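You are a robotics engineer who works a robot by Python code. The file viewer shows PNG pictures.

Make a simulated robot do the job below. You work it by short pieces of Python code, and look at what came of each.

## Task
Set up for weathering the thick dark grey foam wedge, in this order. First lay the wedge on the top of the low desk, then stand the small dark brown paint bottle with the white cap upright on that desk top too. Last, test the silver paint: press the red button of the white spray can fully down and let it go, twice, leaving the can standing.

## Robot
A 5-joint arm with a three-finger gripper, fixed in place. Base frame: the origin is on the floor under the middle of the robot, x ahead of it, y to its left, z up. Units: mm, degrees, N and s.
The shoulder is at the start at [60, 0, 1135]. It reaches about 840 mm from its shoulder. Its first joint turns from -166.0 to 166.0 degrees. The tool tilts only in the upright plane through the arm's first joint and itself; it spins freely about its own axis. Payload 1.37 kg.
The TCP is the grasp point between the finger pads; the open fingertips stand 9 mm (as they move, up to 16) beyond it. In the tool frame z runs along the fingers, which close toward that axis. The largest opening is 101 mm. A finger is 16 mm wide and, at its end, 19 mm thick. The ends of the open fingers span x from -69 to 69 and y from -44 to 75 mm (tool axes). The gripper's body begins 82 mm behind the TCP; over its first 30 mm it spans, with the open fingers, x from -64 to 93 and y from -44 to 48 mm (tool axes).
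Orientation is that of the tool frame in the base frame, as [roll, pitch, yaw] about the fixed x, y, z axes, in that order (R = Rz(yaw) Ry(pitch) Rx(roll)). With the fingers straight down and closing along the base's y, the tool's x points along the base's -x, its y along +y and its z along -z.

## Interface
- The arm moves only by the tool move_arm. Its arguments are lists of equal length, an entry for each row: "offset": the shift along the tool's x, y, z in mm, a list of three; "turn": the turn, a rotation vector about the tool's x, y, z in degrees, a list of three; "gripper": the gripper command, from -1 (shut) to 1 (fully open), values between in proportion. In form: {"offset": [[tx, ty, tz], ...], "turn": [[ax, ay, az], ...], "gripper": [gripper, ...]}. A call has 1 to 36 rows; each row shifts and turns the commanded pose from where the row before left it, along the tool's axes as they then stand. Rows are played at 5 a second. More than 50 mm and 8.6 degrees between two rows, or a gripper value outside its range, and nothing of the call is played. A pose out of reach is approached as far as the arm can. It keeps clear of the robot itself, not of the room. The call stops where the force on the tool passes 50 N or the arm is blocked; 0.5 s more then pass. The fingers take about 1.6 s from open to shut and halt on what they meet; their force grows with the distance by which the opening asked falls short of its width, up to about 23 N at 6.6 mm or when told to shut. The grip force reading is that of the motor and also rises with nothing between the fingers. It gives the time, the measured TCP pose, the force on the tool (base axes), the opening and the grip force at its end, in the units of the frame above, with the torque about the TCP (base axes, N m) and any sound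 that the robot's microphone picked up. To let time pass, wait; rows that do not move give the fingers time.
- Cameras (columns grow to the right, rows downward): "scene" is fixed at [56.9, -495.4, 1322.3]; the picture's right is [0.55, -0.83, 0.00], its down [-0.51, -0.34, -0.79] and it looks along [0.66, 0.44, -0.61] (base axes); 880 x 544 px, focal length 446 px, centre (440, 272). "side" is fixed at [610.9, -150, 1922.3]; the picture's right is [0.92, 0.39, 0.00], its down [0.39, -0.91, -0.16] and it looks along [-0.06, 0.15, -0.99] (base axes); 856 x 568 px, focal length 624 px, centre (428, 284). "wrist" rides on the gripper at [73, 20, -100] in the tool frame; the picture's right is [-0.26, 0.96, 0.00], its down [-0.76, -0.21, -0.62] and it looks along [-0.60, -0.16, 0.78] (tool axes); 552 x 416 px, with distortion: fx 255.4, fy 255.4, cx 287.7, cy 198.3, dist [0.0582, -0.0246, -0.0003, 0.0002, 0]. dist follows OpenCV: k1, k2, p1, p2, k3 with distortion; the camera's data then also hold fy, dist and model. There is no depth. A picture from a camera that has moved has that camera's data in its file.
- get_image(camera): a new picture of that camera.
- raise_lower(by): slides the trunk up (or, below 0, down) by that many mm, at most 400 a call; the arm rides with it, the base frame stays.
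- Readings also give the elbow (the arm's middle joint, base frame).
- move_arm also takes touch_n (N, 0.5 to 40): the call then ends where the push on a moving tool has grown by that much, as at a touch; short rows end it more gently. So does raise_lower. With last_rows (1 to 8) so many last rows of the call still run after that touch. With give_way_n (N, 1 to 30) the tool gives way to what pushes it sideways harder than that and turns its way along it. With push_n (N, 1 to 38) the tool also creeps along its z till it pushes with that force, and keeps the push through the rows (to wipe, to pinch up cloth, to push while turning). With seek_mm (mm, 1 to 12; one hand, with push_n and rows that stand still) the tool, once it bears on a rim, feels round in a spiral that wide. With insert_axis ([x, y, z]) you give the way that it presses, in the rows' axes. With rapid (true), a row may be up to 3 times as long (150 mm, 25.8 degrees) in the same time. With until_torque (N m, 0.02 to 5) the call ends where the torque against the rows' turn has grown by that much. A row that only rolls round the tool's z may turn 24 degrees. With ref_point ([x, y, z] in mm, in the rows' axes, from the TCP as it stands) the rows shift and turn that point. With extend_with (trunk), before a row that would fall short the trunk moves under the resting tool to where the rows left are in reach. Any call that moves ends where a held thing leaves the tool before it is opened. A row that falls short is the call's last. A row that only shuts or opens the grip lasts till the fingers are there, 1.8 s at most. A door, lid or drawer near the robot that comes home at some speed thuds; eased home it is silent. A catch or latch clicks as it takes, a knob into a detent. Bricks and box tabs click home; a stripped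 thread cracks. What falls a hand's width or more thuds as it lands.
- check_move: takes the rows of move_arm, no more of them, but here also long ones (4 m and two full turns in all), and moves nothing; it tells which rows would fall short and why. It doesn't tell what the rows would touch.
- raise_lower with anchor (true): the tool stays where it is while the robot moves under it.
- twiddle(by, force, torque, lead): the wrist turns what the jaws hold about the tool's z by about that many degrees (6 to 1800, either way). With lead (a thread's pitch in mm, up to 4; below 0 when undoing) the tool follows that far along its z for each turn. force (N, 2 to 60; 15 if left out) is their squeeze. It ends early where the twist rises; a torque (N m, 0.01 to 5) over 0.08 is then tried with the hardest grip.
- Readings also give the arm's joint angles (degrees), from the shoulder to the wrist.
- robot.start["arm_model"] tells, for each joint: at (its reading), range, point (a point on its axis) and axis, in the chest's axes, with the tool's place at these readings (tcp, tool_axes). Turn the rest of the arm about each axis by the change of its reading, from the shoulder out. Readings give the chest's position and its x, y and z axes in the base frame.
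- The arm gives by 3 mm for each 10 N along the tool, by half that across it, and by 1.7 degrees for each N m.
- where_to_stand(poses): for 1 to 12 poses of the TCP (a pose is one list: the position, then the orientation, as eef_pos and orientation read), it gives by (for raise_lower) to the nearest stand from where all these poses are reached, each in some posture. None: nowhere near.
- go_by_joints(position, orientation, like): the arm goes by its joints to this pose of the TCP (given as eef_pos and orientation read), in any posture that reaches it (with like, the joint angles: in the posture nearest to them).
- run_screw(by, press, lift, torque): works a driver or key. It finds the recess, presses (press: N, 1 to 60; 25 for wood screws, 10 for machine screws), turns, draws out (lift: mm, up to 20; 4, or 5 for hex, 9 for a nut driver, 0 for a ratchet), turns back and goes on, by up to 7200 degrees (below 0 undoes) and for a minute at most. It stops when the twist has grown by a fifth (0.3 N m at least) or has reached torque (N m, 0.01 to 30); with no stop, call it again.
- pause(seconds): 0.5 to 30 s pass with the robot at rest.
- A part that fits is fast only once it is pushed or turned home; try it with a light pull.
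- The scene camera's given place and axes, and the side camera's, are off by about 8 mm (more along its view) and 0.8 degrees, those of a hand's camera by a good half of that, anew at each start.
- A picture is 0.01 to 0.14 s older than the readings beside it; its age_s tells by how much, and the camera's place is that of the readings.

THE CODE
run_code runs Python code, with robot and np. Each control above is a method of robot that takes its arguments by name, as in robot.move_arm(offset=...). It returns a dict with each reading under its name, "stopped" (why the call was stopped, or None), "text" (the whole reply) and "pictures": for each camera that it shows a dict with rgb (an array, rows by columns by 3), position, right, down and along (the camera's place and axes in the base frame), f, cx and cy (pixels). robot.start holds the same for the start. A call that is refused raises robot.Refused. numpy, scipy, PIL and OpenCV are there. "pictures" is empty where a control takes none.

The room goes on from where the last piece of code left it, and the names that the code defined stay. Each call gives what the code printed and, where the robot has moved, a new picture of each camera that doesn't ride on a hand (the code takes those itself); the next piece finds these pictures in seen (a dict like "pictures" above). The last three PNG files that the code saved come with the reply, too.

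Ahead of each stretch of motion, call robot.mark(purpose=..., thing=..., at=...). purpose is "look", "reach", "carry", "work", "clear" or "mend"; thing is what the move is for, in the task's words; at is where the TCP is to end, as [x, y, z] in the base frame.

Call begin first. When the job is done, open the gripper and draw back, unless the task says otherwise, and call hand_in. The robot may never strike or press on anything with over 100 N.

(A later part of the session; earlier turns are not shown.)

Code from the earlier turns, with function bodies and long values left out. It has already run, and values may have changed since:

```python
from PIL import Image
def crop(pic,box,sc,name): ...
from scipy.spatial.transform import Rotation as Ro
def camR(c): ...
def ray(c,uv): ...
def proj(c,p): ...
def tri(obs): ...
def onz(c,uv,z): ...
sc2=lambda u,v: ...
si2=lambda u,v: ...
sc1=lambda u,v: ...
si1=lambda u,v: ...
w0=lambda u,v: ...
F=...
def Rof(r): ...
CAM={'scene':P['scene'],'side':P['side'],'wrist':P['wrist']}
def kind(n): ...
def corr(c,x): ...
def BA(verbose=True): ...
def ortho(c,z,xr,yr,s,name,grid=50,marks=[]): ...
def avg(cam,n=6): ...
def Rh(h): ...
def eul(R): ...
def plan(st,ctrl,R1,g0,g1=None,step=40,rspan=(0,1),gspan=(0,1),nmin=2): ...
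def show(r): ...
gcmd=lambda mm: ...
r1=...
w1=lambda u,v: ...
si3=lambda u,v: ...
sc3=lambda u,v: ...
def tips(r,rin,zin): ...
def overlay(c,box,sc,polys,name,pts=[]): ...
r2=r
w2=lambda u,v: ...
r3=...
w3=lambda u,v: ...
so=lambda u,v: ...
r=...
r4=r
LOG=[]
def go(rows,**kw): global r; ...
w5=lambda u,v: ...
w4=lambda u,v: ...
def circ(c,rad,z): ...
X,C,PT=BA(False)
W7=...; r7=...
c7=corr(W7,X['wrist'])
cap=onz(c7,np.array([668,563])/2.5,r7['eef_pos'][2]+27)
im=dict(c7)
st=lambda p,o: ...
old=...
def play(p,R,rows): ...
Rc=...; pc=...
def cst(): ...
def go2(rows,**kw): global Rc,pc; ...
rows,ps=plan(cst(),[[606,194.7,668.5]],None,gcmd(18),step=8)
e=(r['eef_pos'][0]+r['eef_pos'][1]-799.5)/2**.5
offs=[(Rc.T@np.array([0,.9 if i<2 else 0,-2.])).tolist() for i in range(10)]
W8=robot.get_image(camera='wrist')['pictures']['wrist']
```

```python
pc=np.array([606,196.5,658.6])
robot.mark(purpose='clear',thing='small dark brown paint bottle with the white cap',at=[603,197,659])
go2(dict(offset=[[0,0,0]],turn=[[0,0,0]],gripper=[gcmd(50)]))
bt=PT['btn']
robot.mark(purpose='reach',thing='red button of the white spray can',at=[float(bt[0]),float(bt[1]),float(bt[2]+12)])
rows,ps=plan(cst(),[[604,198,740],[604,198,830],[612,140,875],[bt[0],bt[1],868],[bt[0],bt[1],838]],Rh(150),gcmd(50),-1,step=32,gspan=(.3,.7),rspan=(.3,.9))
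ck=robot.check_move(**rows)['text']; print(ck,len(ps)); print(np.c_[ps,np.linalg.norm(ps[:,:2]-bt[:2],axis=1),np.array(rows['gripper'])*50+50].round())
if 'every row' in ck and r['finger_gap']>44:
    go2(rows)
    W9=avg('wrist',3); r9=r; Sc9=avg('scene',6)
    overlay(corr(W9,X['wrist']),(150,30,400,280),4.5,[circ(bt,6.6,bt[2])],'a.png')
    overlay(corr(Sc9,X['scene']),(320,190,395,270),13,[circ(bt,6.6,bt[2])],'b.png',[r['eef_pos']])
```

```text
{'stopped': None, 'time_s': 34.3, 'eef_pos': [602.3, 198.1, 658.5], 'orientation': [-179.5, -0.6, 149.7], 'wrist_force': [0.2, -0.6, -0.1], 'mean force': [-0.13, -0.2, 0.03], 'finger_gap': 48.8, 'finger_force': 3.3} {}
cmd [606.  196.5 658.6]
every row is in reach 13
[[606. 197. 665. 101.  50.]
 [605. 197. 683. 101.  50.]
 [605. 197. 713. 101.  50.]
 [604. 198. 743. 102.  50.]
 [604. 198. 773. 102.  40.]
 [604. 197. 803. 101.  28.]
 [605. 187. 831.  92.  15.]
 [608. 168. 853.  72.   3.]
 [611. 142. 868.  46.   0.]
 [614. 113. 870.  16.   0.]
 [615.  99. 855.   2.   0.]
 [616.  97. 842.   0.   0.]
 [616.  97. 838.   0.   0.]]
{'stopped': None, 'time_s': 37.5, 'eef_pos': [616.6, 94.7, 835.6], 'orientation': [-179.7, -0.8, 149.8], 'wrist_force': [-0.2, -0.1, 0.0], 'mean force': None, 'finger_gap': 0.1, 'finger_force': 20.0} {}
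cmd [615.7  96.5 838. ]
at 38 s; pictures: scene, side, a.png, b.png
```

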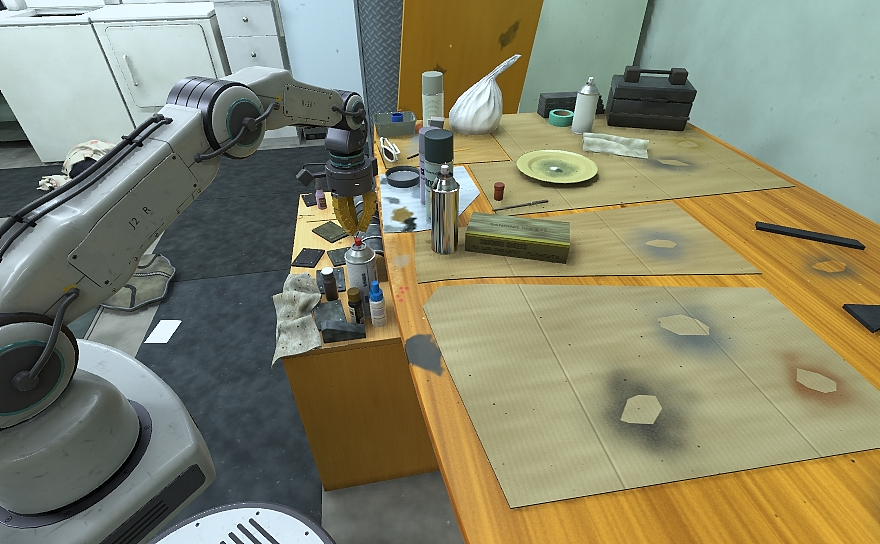

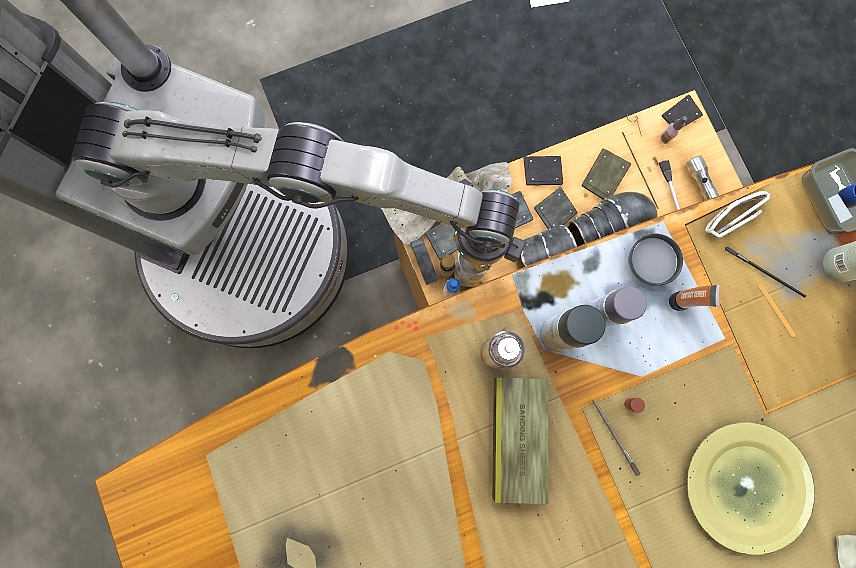

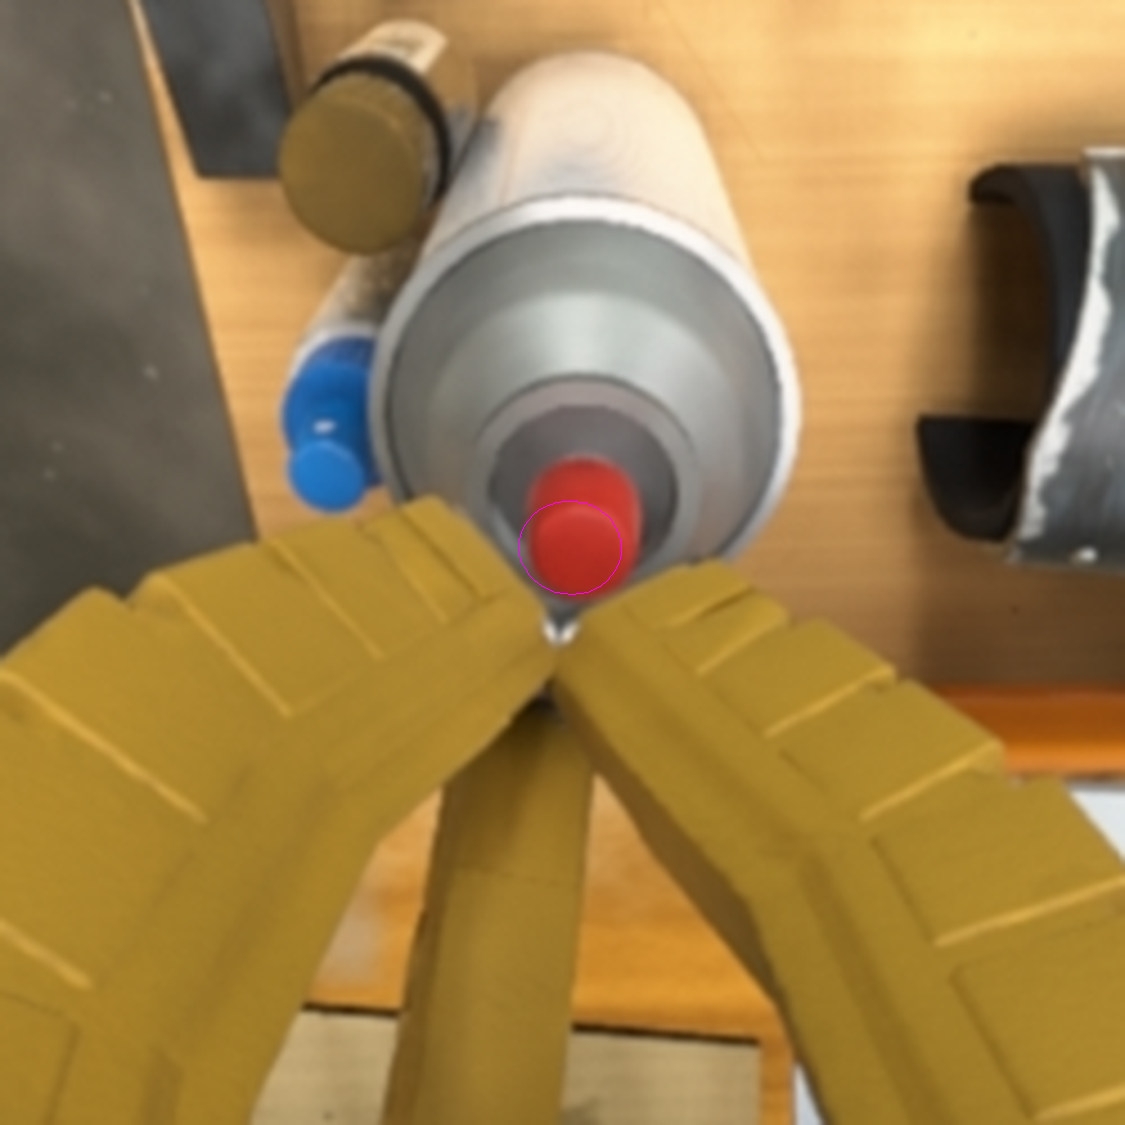

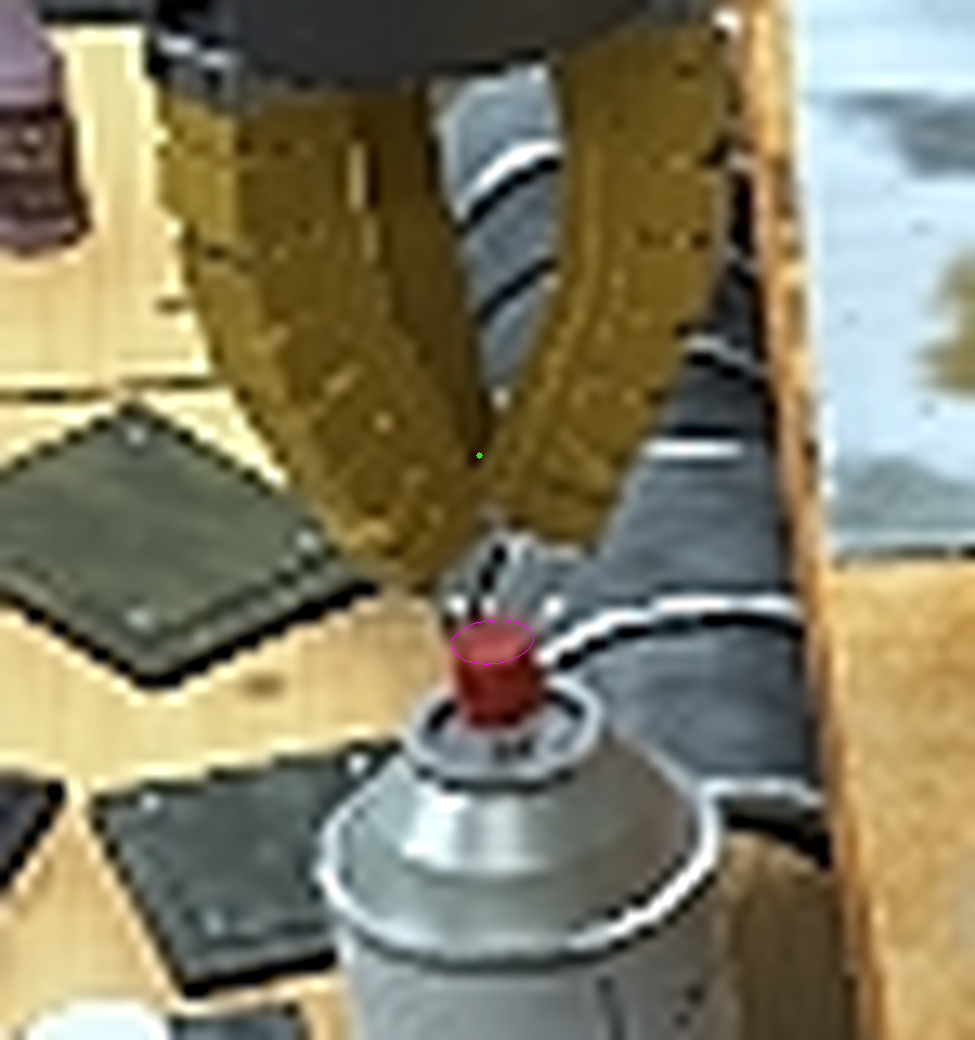

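```python
CAM['w9']=W9; w9=lambda u,v:('w9',(150+u/4.5,30+v/4.5)); sc9=lambda u,v:('scene',(320+u/13,190+v/13))
F['btn']=[si1(408,643),sc9(494,640),w0(559,604),w9(581,552)]
F['gold'].append(w9(350,180));F['blue'].append(w9(326,475))
F['cup']=[w9(584,480),sc9(503,728)]
F['apex']=[w9(558,636),sc9(490,512)]
X,C,PT=BA(False)
for k in['btn','cup','apex','gold','blue']: print(k,PT[k].round(1),[round(float(np.linalg.norm(proj(C[c],PT[k])-uv)),1) for c,uv in F[k]])
R=Rof(r9);p=np.array(r9['eef_pos'])
print('apex in tool',R.T@(PT['apex']-p))
bt=PT['btn']
overlay(C['w9'],(230,90,330,200),10,[circ(bt,7,bt[2]),circ(PT['cup'],16,PT['cup'][2])],'a.png',[p+R@[0,0,z] for z in(0,5,10,15,20)])
overlay(corr(Sc9,X['scene']),(335,210,380,260),20,[circ(bt,7,bt[2]),circ(PT['cup'],16,PT['cup'][2])],'b.png',[p+R@[0,0,z] for z in(0,5,10,15,20)]+[p+R@[17*np.cos(a),17*np.sin(a),15] for a in np.radians([90,-30,210])])
print(r['text'])
```

```text
{'scene': array([-0.25,  1.59, -0.67,  0.27, -0.62, -0.37]), 'side': array([ 3.04,  1.97, -3.41, -0.46,  0.43,  0.21]), 'wrist': array([5.96, 2.31, 4.05, 0.18, 0.81, 1.08])} table 778.6118066810432 plates 603.4353320569256
btn [616.7  97.2 799. ] [0.4, 0.3, 0.2, 0.6]
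cup [616.2  98.5 780.6] [0.2, 0.2]
apex [614.8  96.5 822.1] [0.9, 1.4]
gold [569.6  83.1 694.6] [0.5, 0.2, 0.8, 0.5]
blue [596.6  43.  717.6] [0.5, 0.3, 0.8, 0.9, 1.0]
apex in tool [ 2.28592303  0.69918688 13.49027742]
time_s: 37.5
eef_pos: [616.6, 94.7, 835.6]
orientation: [-179.7, -0.8, 149.8]
wrist_force: [-0.2, -0.1, 0.0]
moment: [0.02, -0.01, -0.04]
finger_gap: 0.1
finger_force: 20.0
joint angles: [-10.1, 64.4, 0.0, 47.7, 0.0, 69.2, 40.3]
elbow: [374.5, 56.1, 1128.3]
joints allow a turn about the tool's z of: [0.0, 0.0]
trunk travel left (down, up): [-414.0, 176.0]
chest position: [-8.4, -6.8, 1016.5]
chest axes: [[1.0, -0.0001, 0.0077], [0.0, 1.0, 0.0071], [-0.0077, -0.0071, 0.9999]]
at 38 s; pictures: a.png, b.png
```

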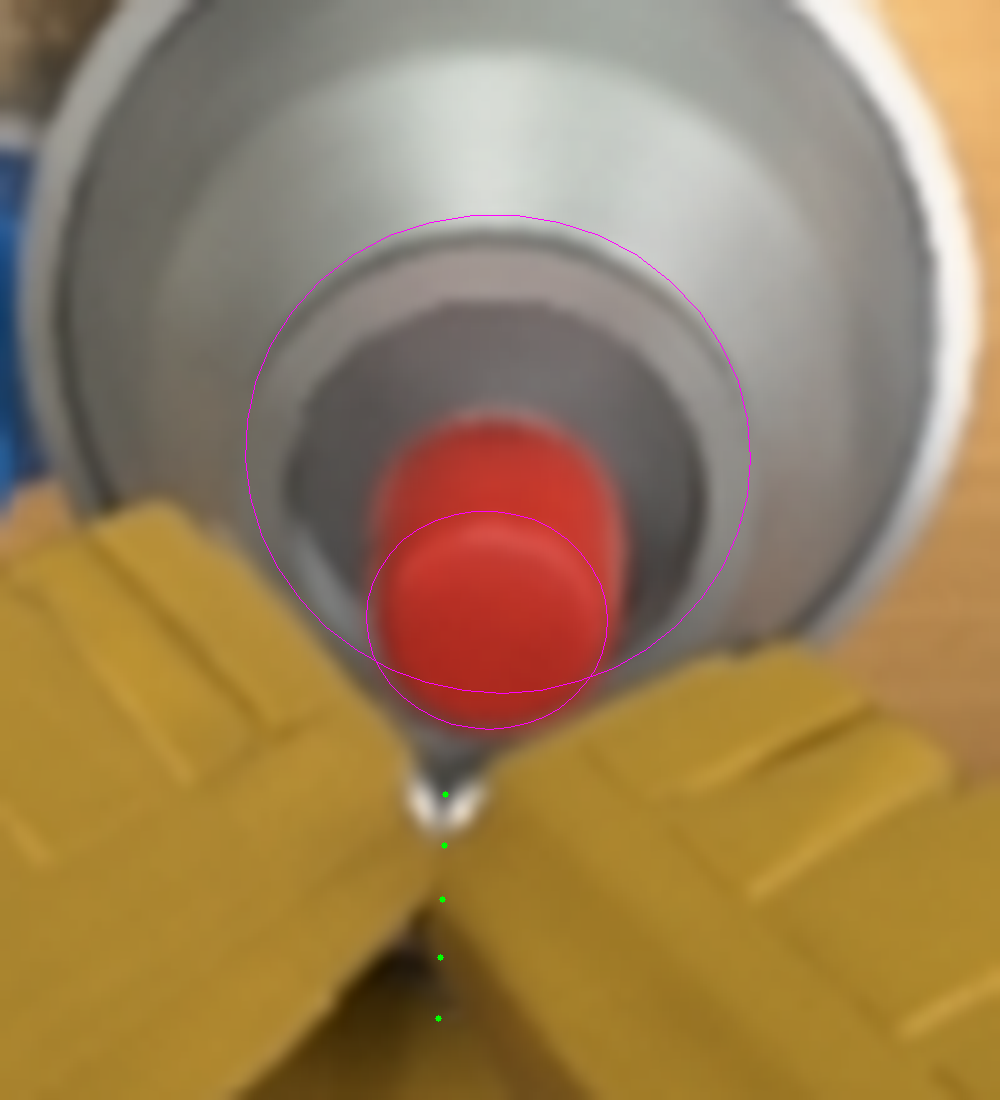

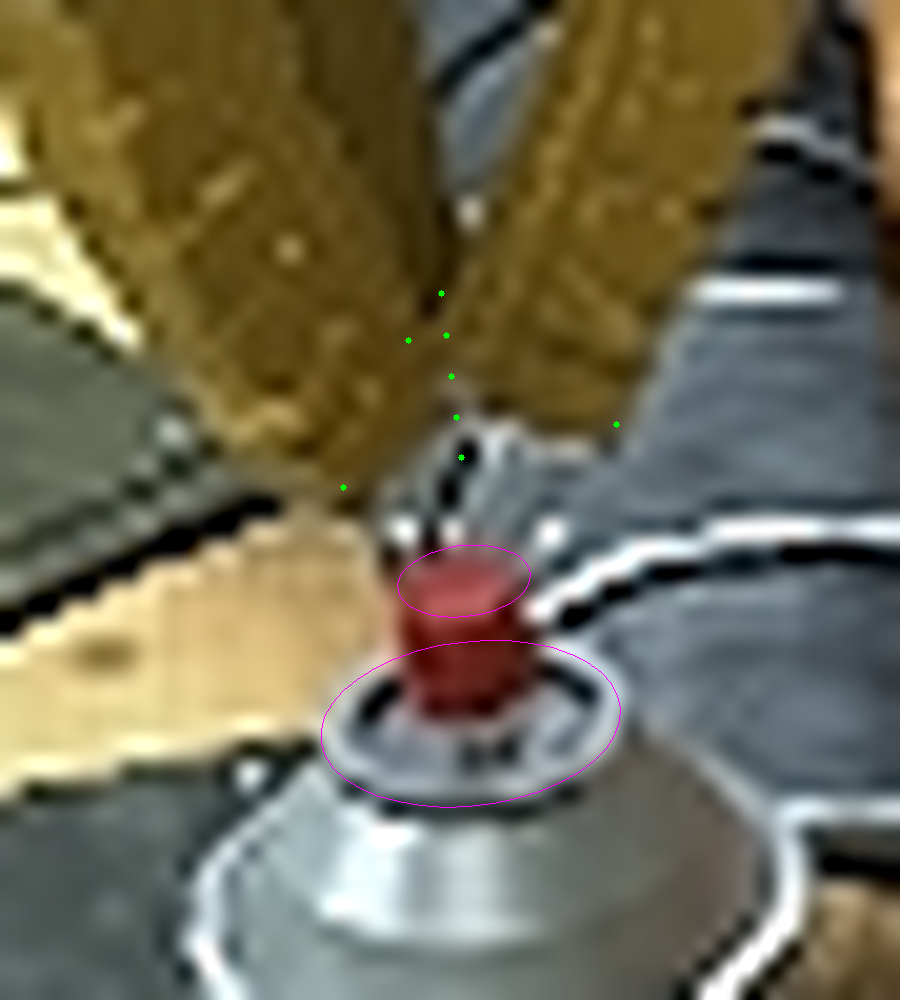

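```python
robot.mark(purpose='reach',thing='red button of the white spray can',at=[616.7,97.6,816])
rows,ps=plan(cst(),[[616.7,98,828],[616.7,98,818]],None,-1,step=8)
go2(rows)
e=np.array(r['eef_pos'][:2])-[616.7,97.6]; print(e)
def snap(tag):
    w=robot.get_image(camera='wrist')['pictures']['wrist']; s_=avg('scene',4)
    a=Image.fromarray(w['rgb']).crop((220,85,340,215)).resize((840,910),Image.LANCZOS); b=Image.fromarray(s_['rgb']).crop((335,215,385,280)).resize((700,910),Image.LANCZOS)
    im=Image.new('RGB',(1540,910)); im.paste(a,(0,0)); im.paste(b,(840,0)); im.save(tag+'.png')
if np.linalg.norm(e)<2.3:
    robot.mark(purpose='work',thing='red button of the white spray can',at=[616.7,97.6,806])
    rows,ps=plan(cst(),[[616.7,98,804]],None,-1,step=3.5)
    go2(rows); print(r['text'])
snap('a')
```

```text
{'stopped': None, 'time_s': 39.1, 'eef_pos': [616.8, 96.0, 813.4], 'orientation': [-179.8, -0.8, 149.8], 'wrist_force': [-0.6, -0.8, 0.2], 'mean force': None, 'finger_gap': 0.1, 'finger_force': 20.0} {}
cmd [616.7  98.  818. ]
[ 0.1 -1.6]
{'stopped': None, 'time_s': 40.6, 'eef_pos': [617.5, 96.0, 806.2], 'orientation': [-180.0, -0.5, 149.8], 'wrist_force': [-1.2, -1.5, 12.8], 'mean force': None, 'finger_gap': 0.1, 'finger_force': 23.0} {'heard': 'click'}
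cmd [616.7  98.  804. ]
time_s: 40.6
eef_pos: [617.5, 96.0, 806.2]
orientation: [-180.0, -0.5, 149.8]
wrist_force: [-1.2, -1.5, 12.8]
moment: [0.02, -0.05, 0.02]
finger_gap: 0.1
finger_force: 23.0
joint angles: [-10.3, 67.1, 0.0, 48.0, 0.0, 65.8, 40.5]
elbow: [380.1, 59.1, 1114.7]
joints allow a turn about the tool's z of: [0.0, 0.0]
trunk travel left (down, up): [-414.0, 176.0]
chest position: [-9.9, -7.5, 1016.3]
chest axes: [[1.0, -0.0002, 0.0088], [0.0001, 1.0, 0.0074], [-0.0088, -0.0074, 0.9999]]
heard: click
at 41 s; pictures: scene, side, a.png
```

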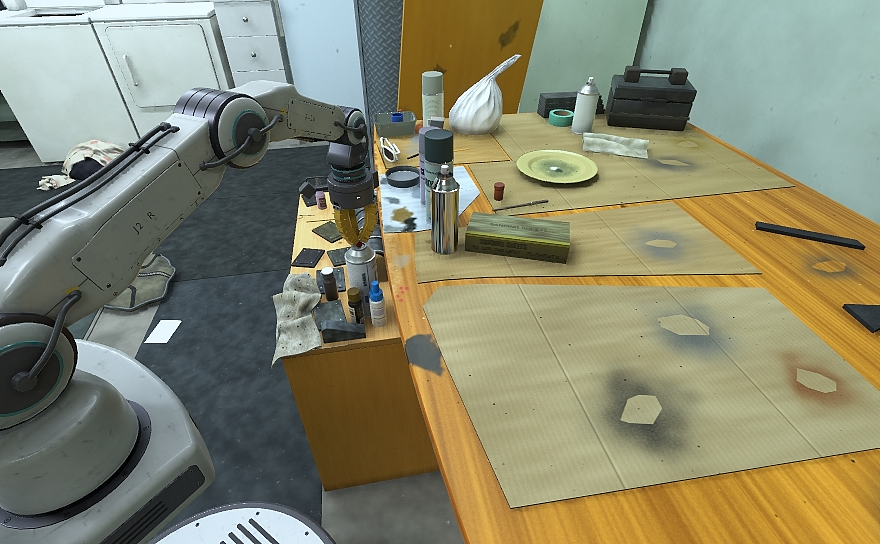

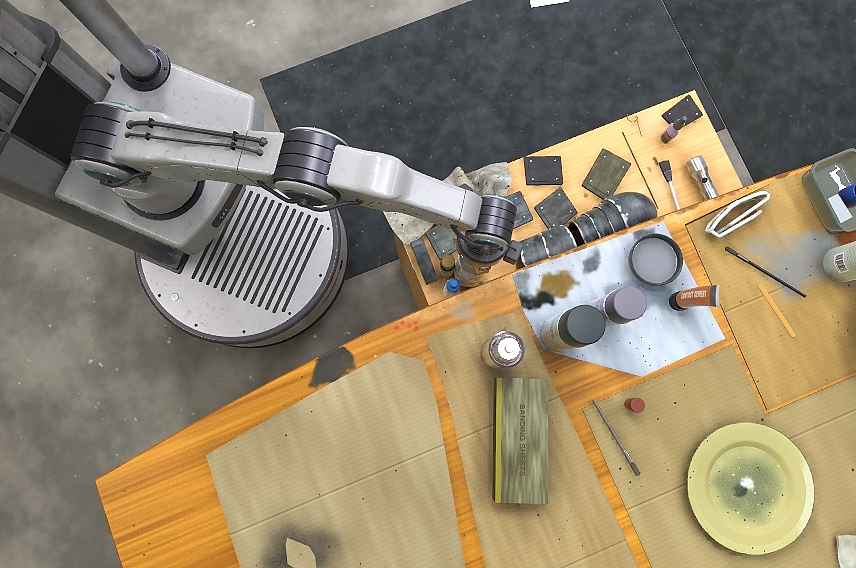

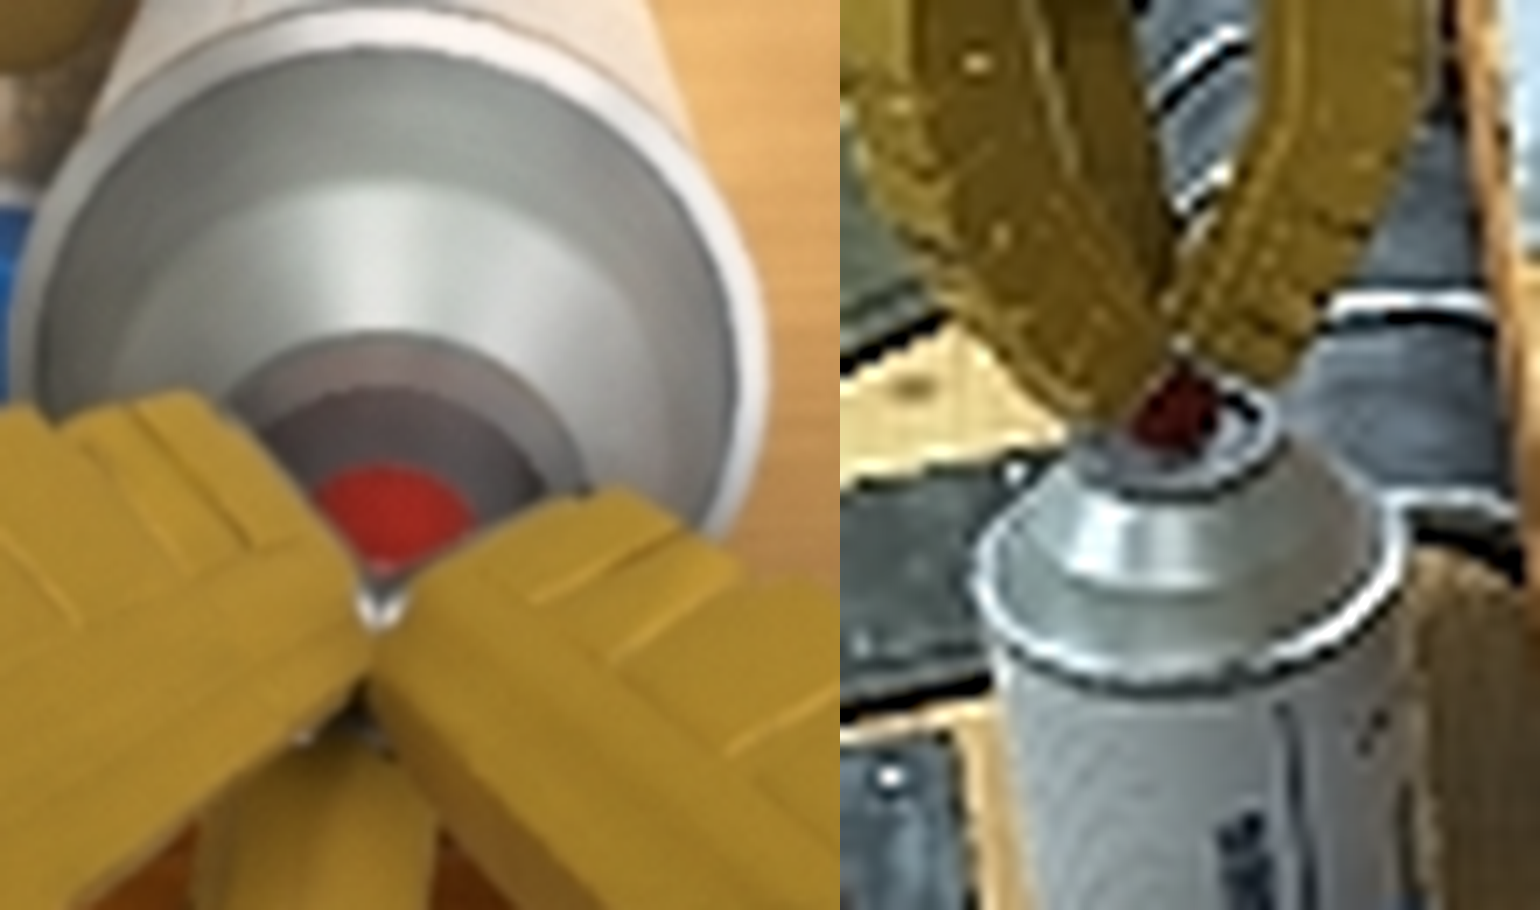

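```python
robot.mark(purpose='work',thing='red button of the white spray can',at=[617,97,805.5])
rows,ps=plan(cst(),[[616.7,98,801]],None,-1,step=3.5)
go2(rows); snap('a')
```

```text
{'stopped': None, 'time_s': 41.4, 'eef_pos': [617.0, 95.8, 805.6], 'orientation': [179.9, -0.4, 149.8], 'wrist_force': [-0.7, -1.2, 17.0], 'mean force': None, 'finger_gap': 0.9, 'finger_force': 19.7} {}
cmd [616.7  98.  801. ]
at 41 s; pictures: scene, side, a.png
```

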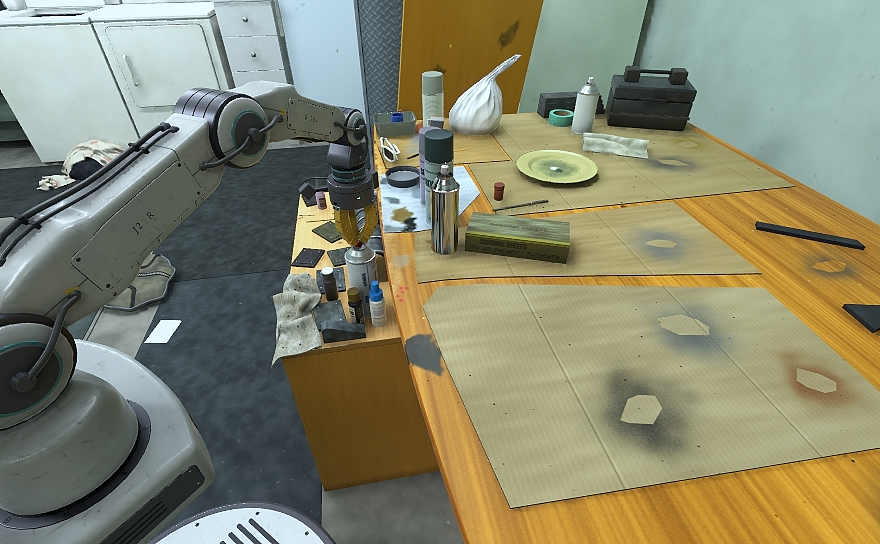

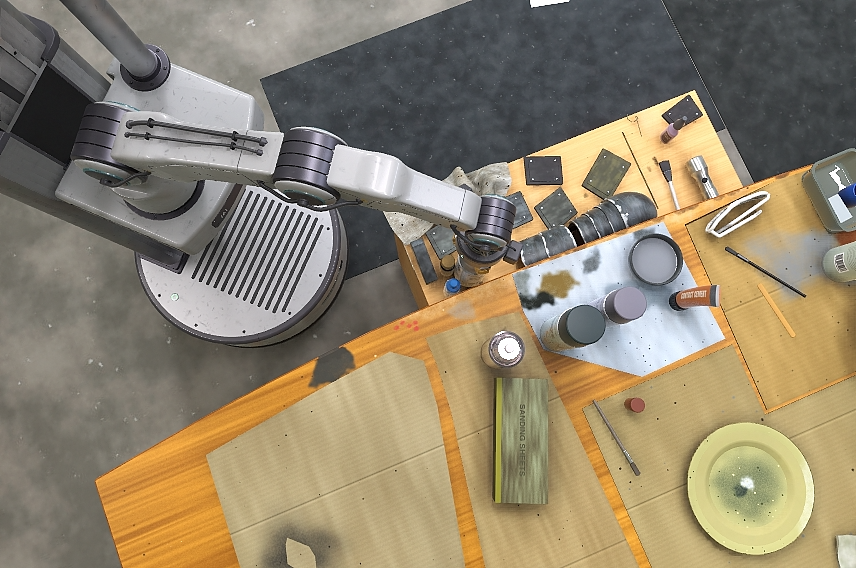

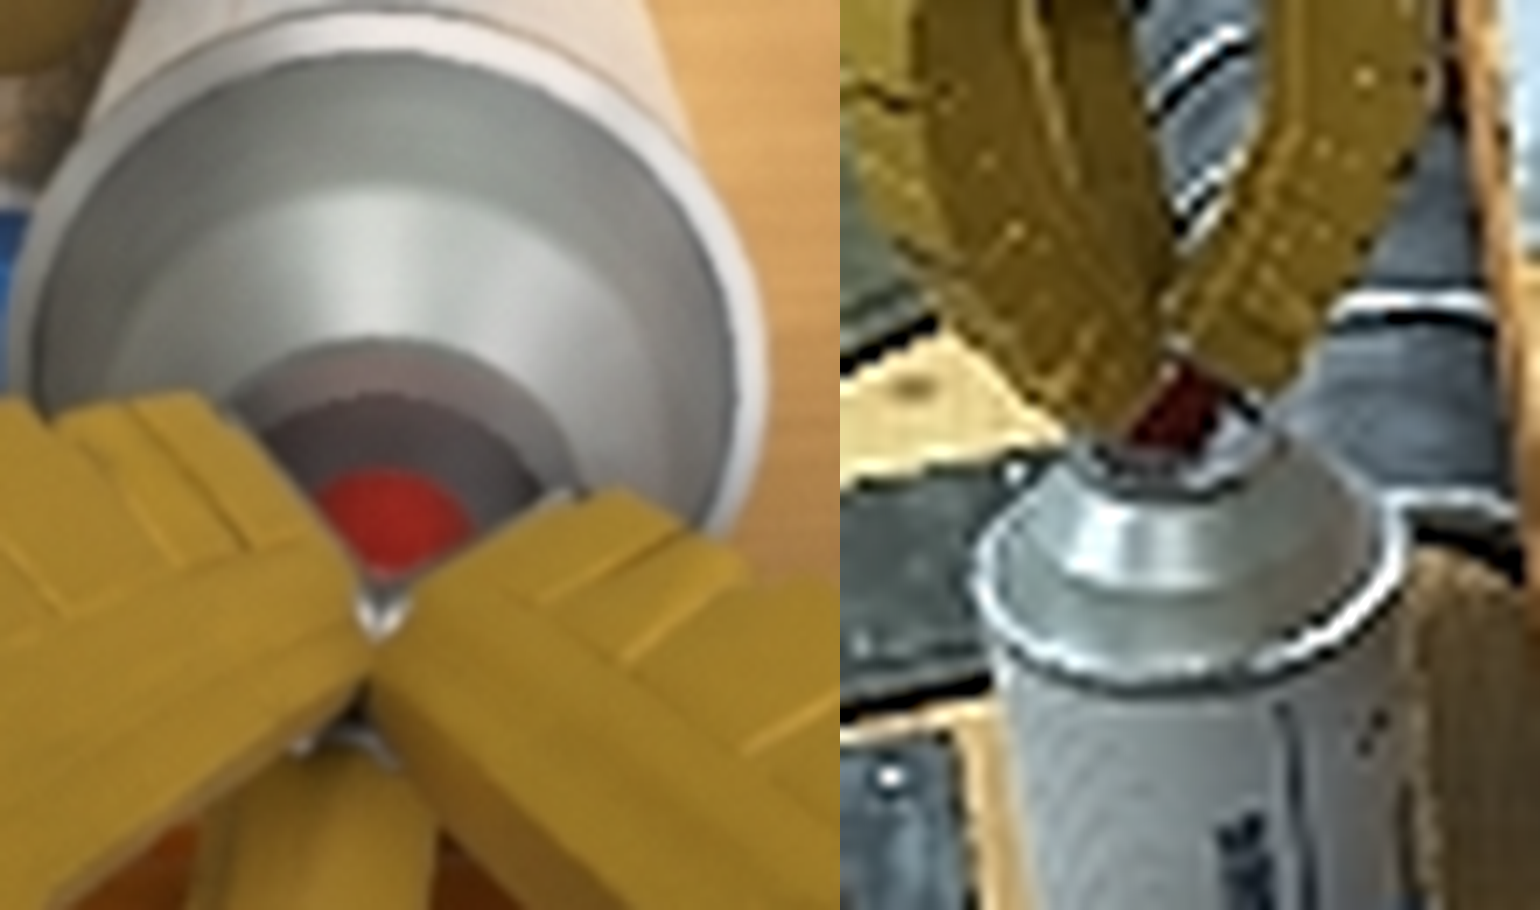

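```python
robot.mark(purpose='work',thing='red button of the white spray can',at=[617,97,821])
rows,ps=plan(cst(),[[616.7,98,822]],None,-1,step=10)
go2(rows); snap('a')
if abs(r['wrist_force'][2])<2.5 and r['eef_pos'][2]>815 and np.linalg.norm(np.array(r['eef_pos'][:2])-[616.9,97])<3:
    robot.mark(purpose='work',thing='red button of the white spray can',at=[617,97,805.5])
    rows,ps=plan(cst(),[[616.7,98,801.5]],None,-1,step=4.5)
    go2(rows); snap('b')
```

```text
{'stopped': None, 'time_s': 42.7, 'eef_pos': [617.9, 95.7, 818.4], 'orientation': [-179.8, -0.8, 149.8], 'wrist_force': [0.1, 0.3, -0.8], 'mean force': None, 'finger_gap': 0.0, 'finger_force': 19.7} {}
cmd [616.7  98.  822. ]
{'stopped': None, 'time_s': 44.6, 'eef_pos': [617.4, 96.1, 805.4], 'orientation': [179.9, -0.4, 149.8], 'wrist_force': [-3.1, -0.6, 15.2], 'mean force': None, 'finger_gap': 0.3, 'finger_force': 19.8} {'heard': 'click'}
cmd [616.7  98.  801.5]
at 45 s; pictures: scene, side, a.png, b.png
```

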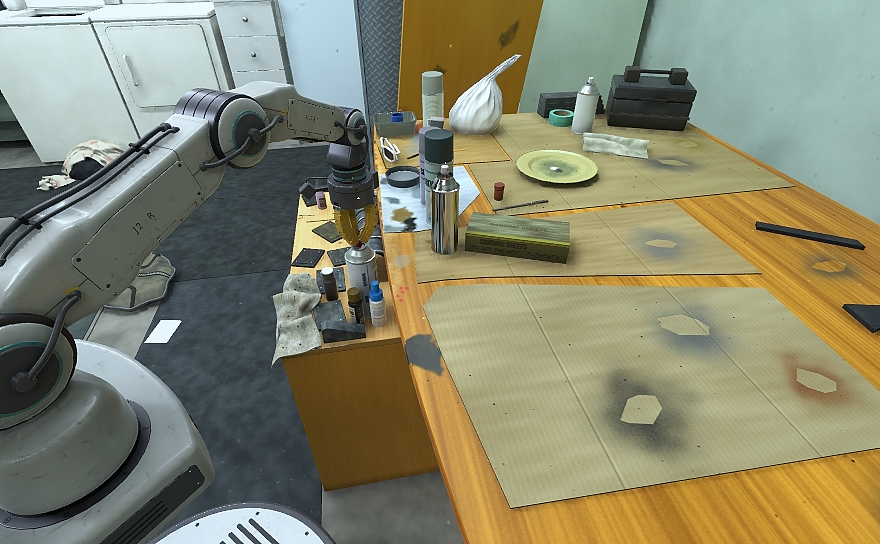

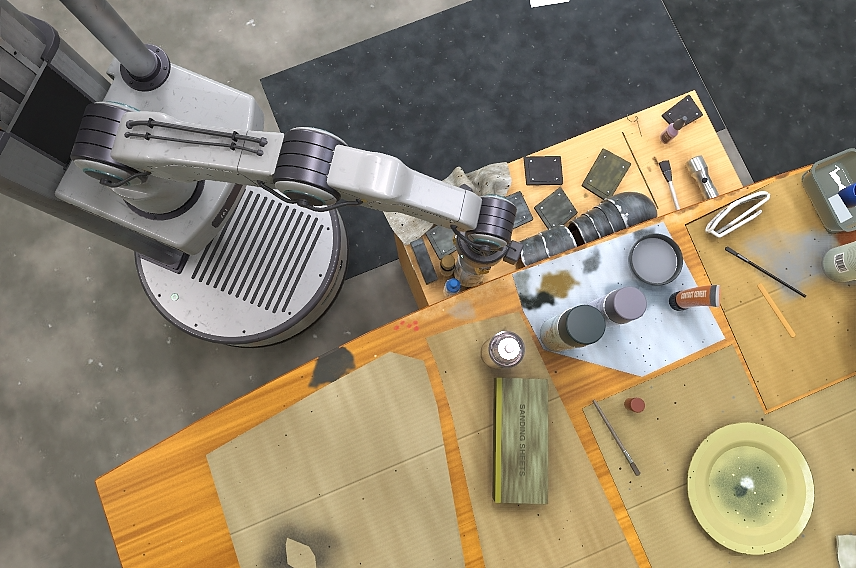

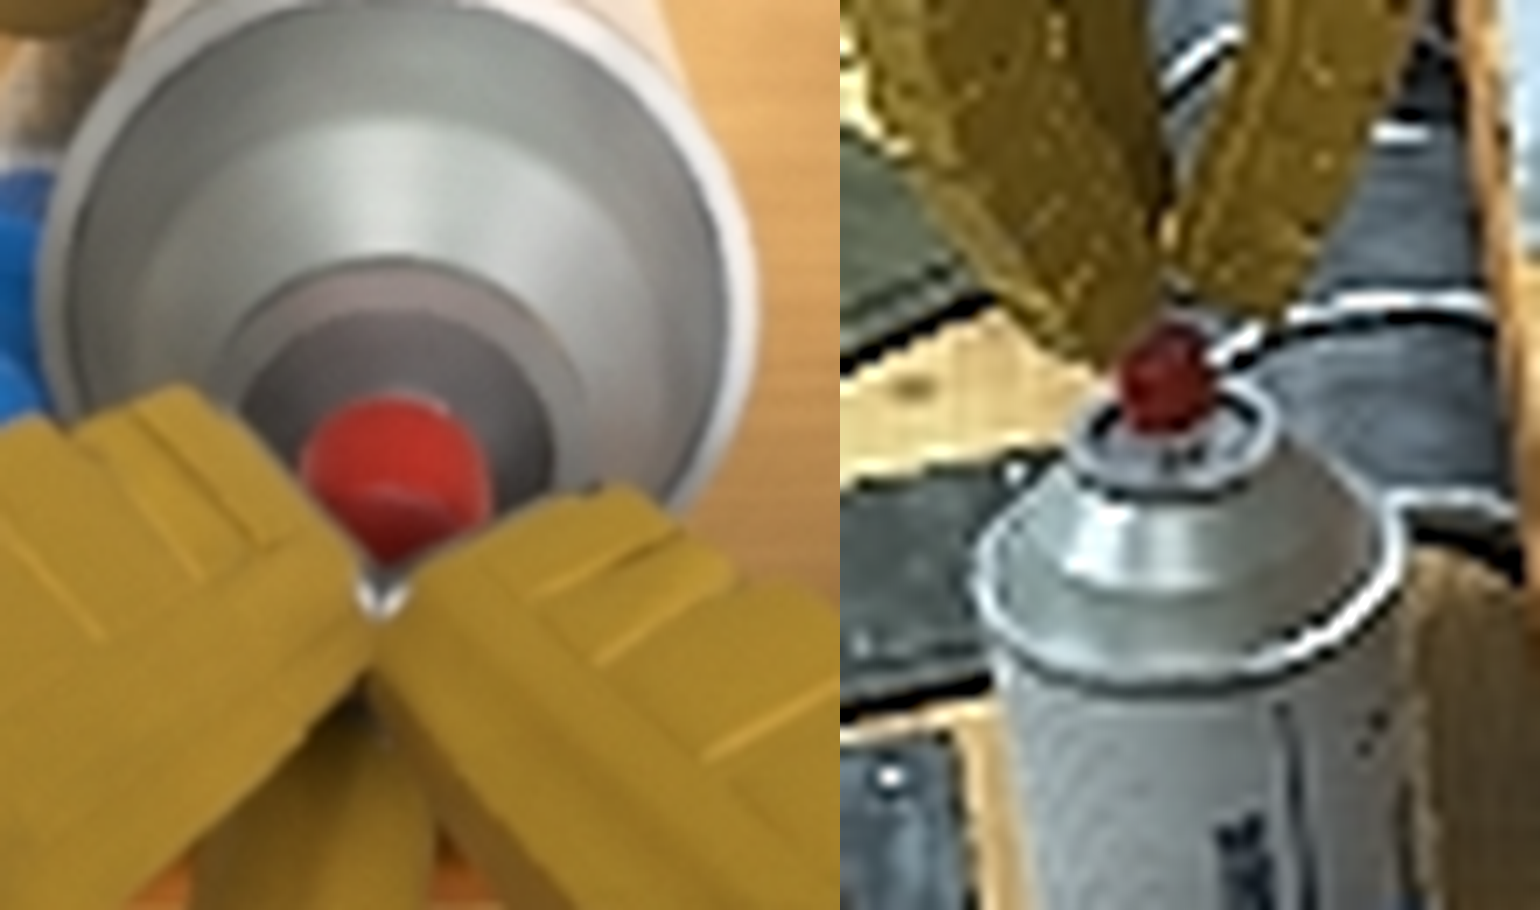

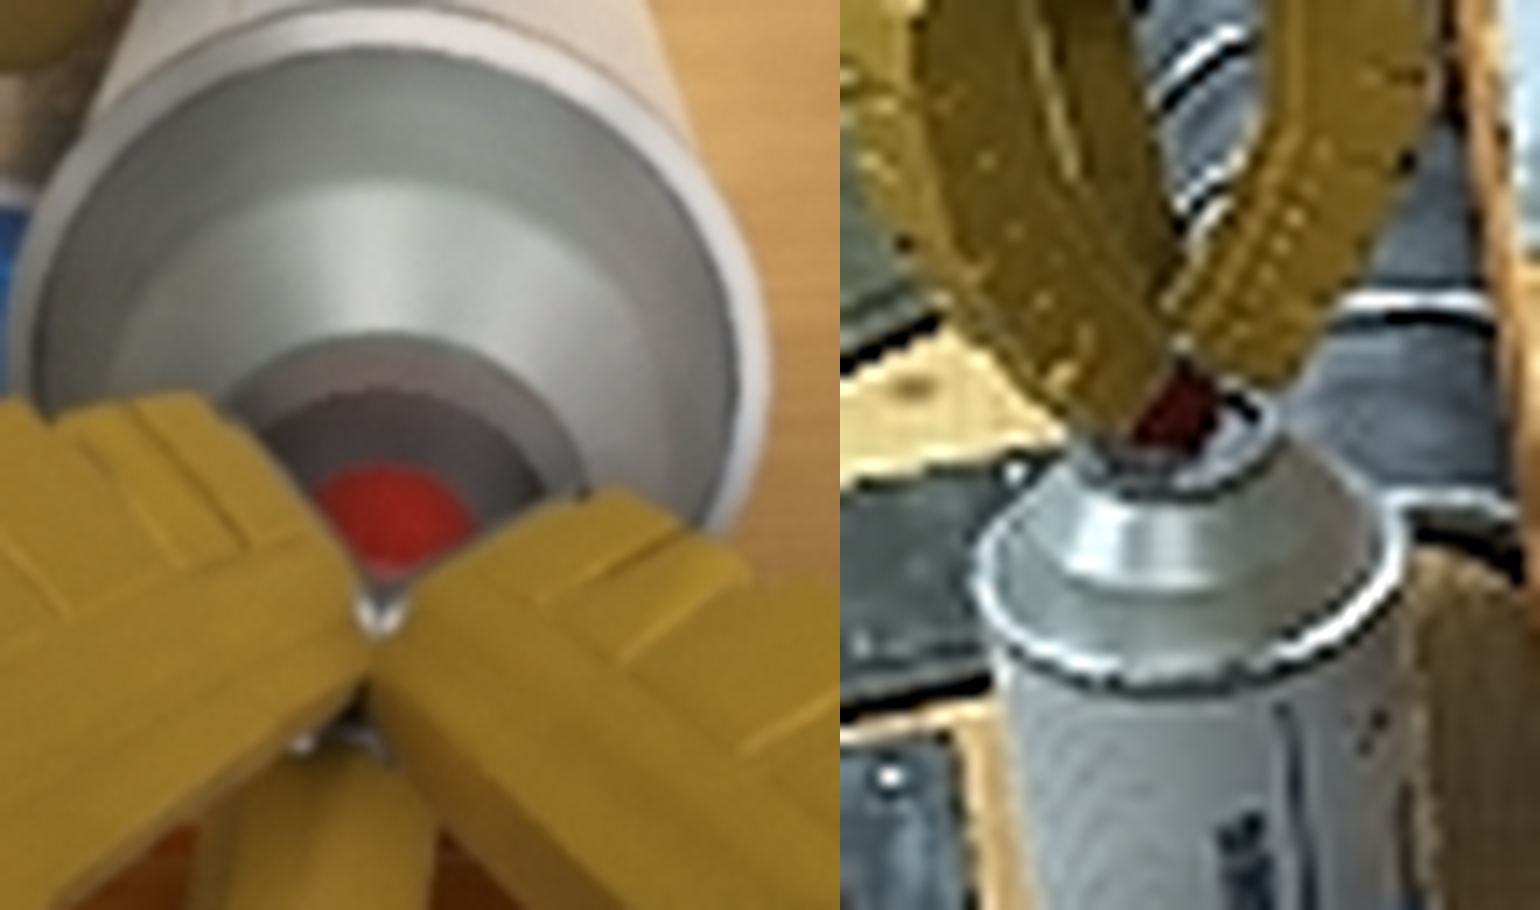

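```python
robot.mark(purpose='clear',thing='white spray can',at=[470,170,950])
rows,ps=plan(cst(),[[616.7,98,850],[612,100,920],[470,170,950]],None,-1,1,step=34,gspan=(.2,.95))
ck=robot.check_move(**rows)['text']; print(ck)
if 'every row' in ck:
    go2(rows)
    crop(avg('side',3),(370,150,570,320),6,'a.png'); crop(avg('scene',3),(265,220,425,370),7,'b.png'); crop(avg('wrist',1),(0,0,552,416),2.5,'c.png')
```

```text
every row is in reach
{'stopped': None, 'time_s': 47.1, 'eef_pos': [474.8, 165.5, 949.3], 'orientation': [-180.0, -0.4, 149.9], 'wrist_force': [0.1, -0.4, -0.3], 'mean force': None, 'finger_gap': 98.3, 'finger_force': 0.1} {}
cmd [470. 170. 950.]
at 47 s; pictures: scene, side, a.png, b.png, c.png
```

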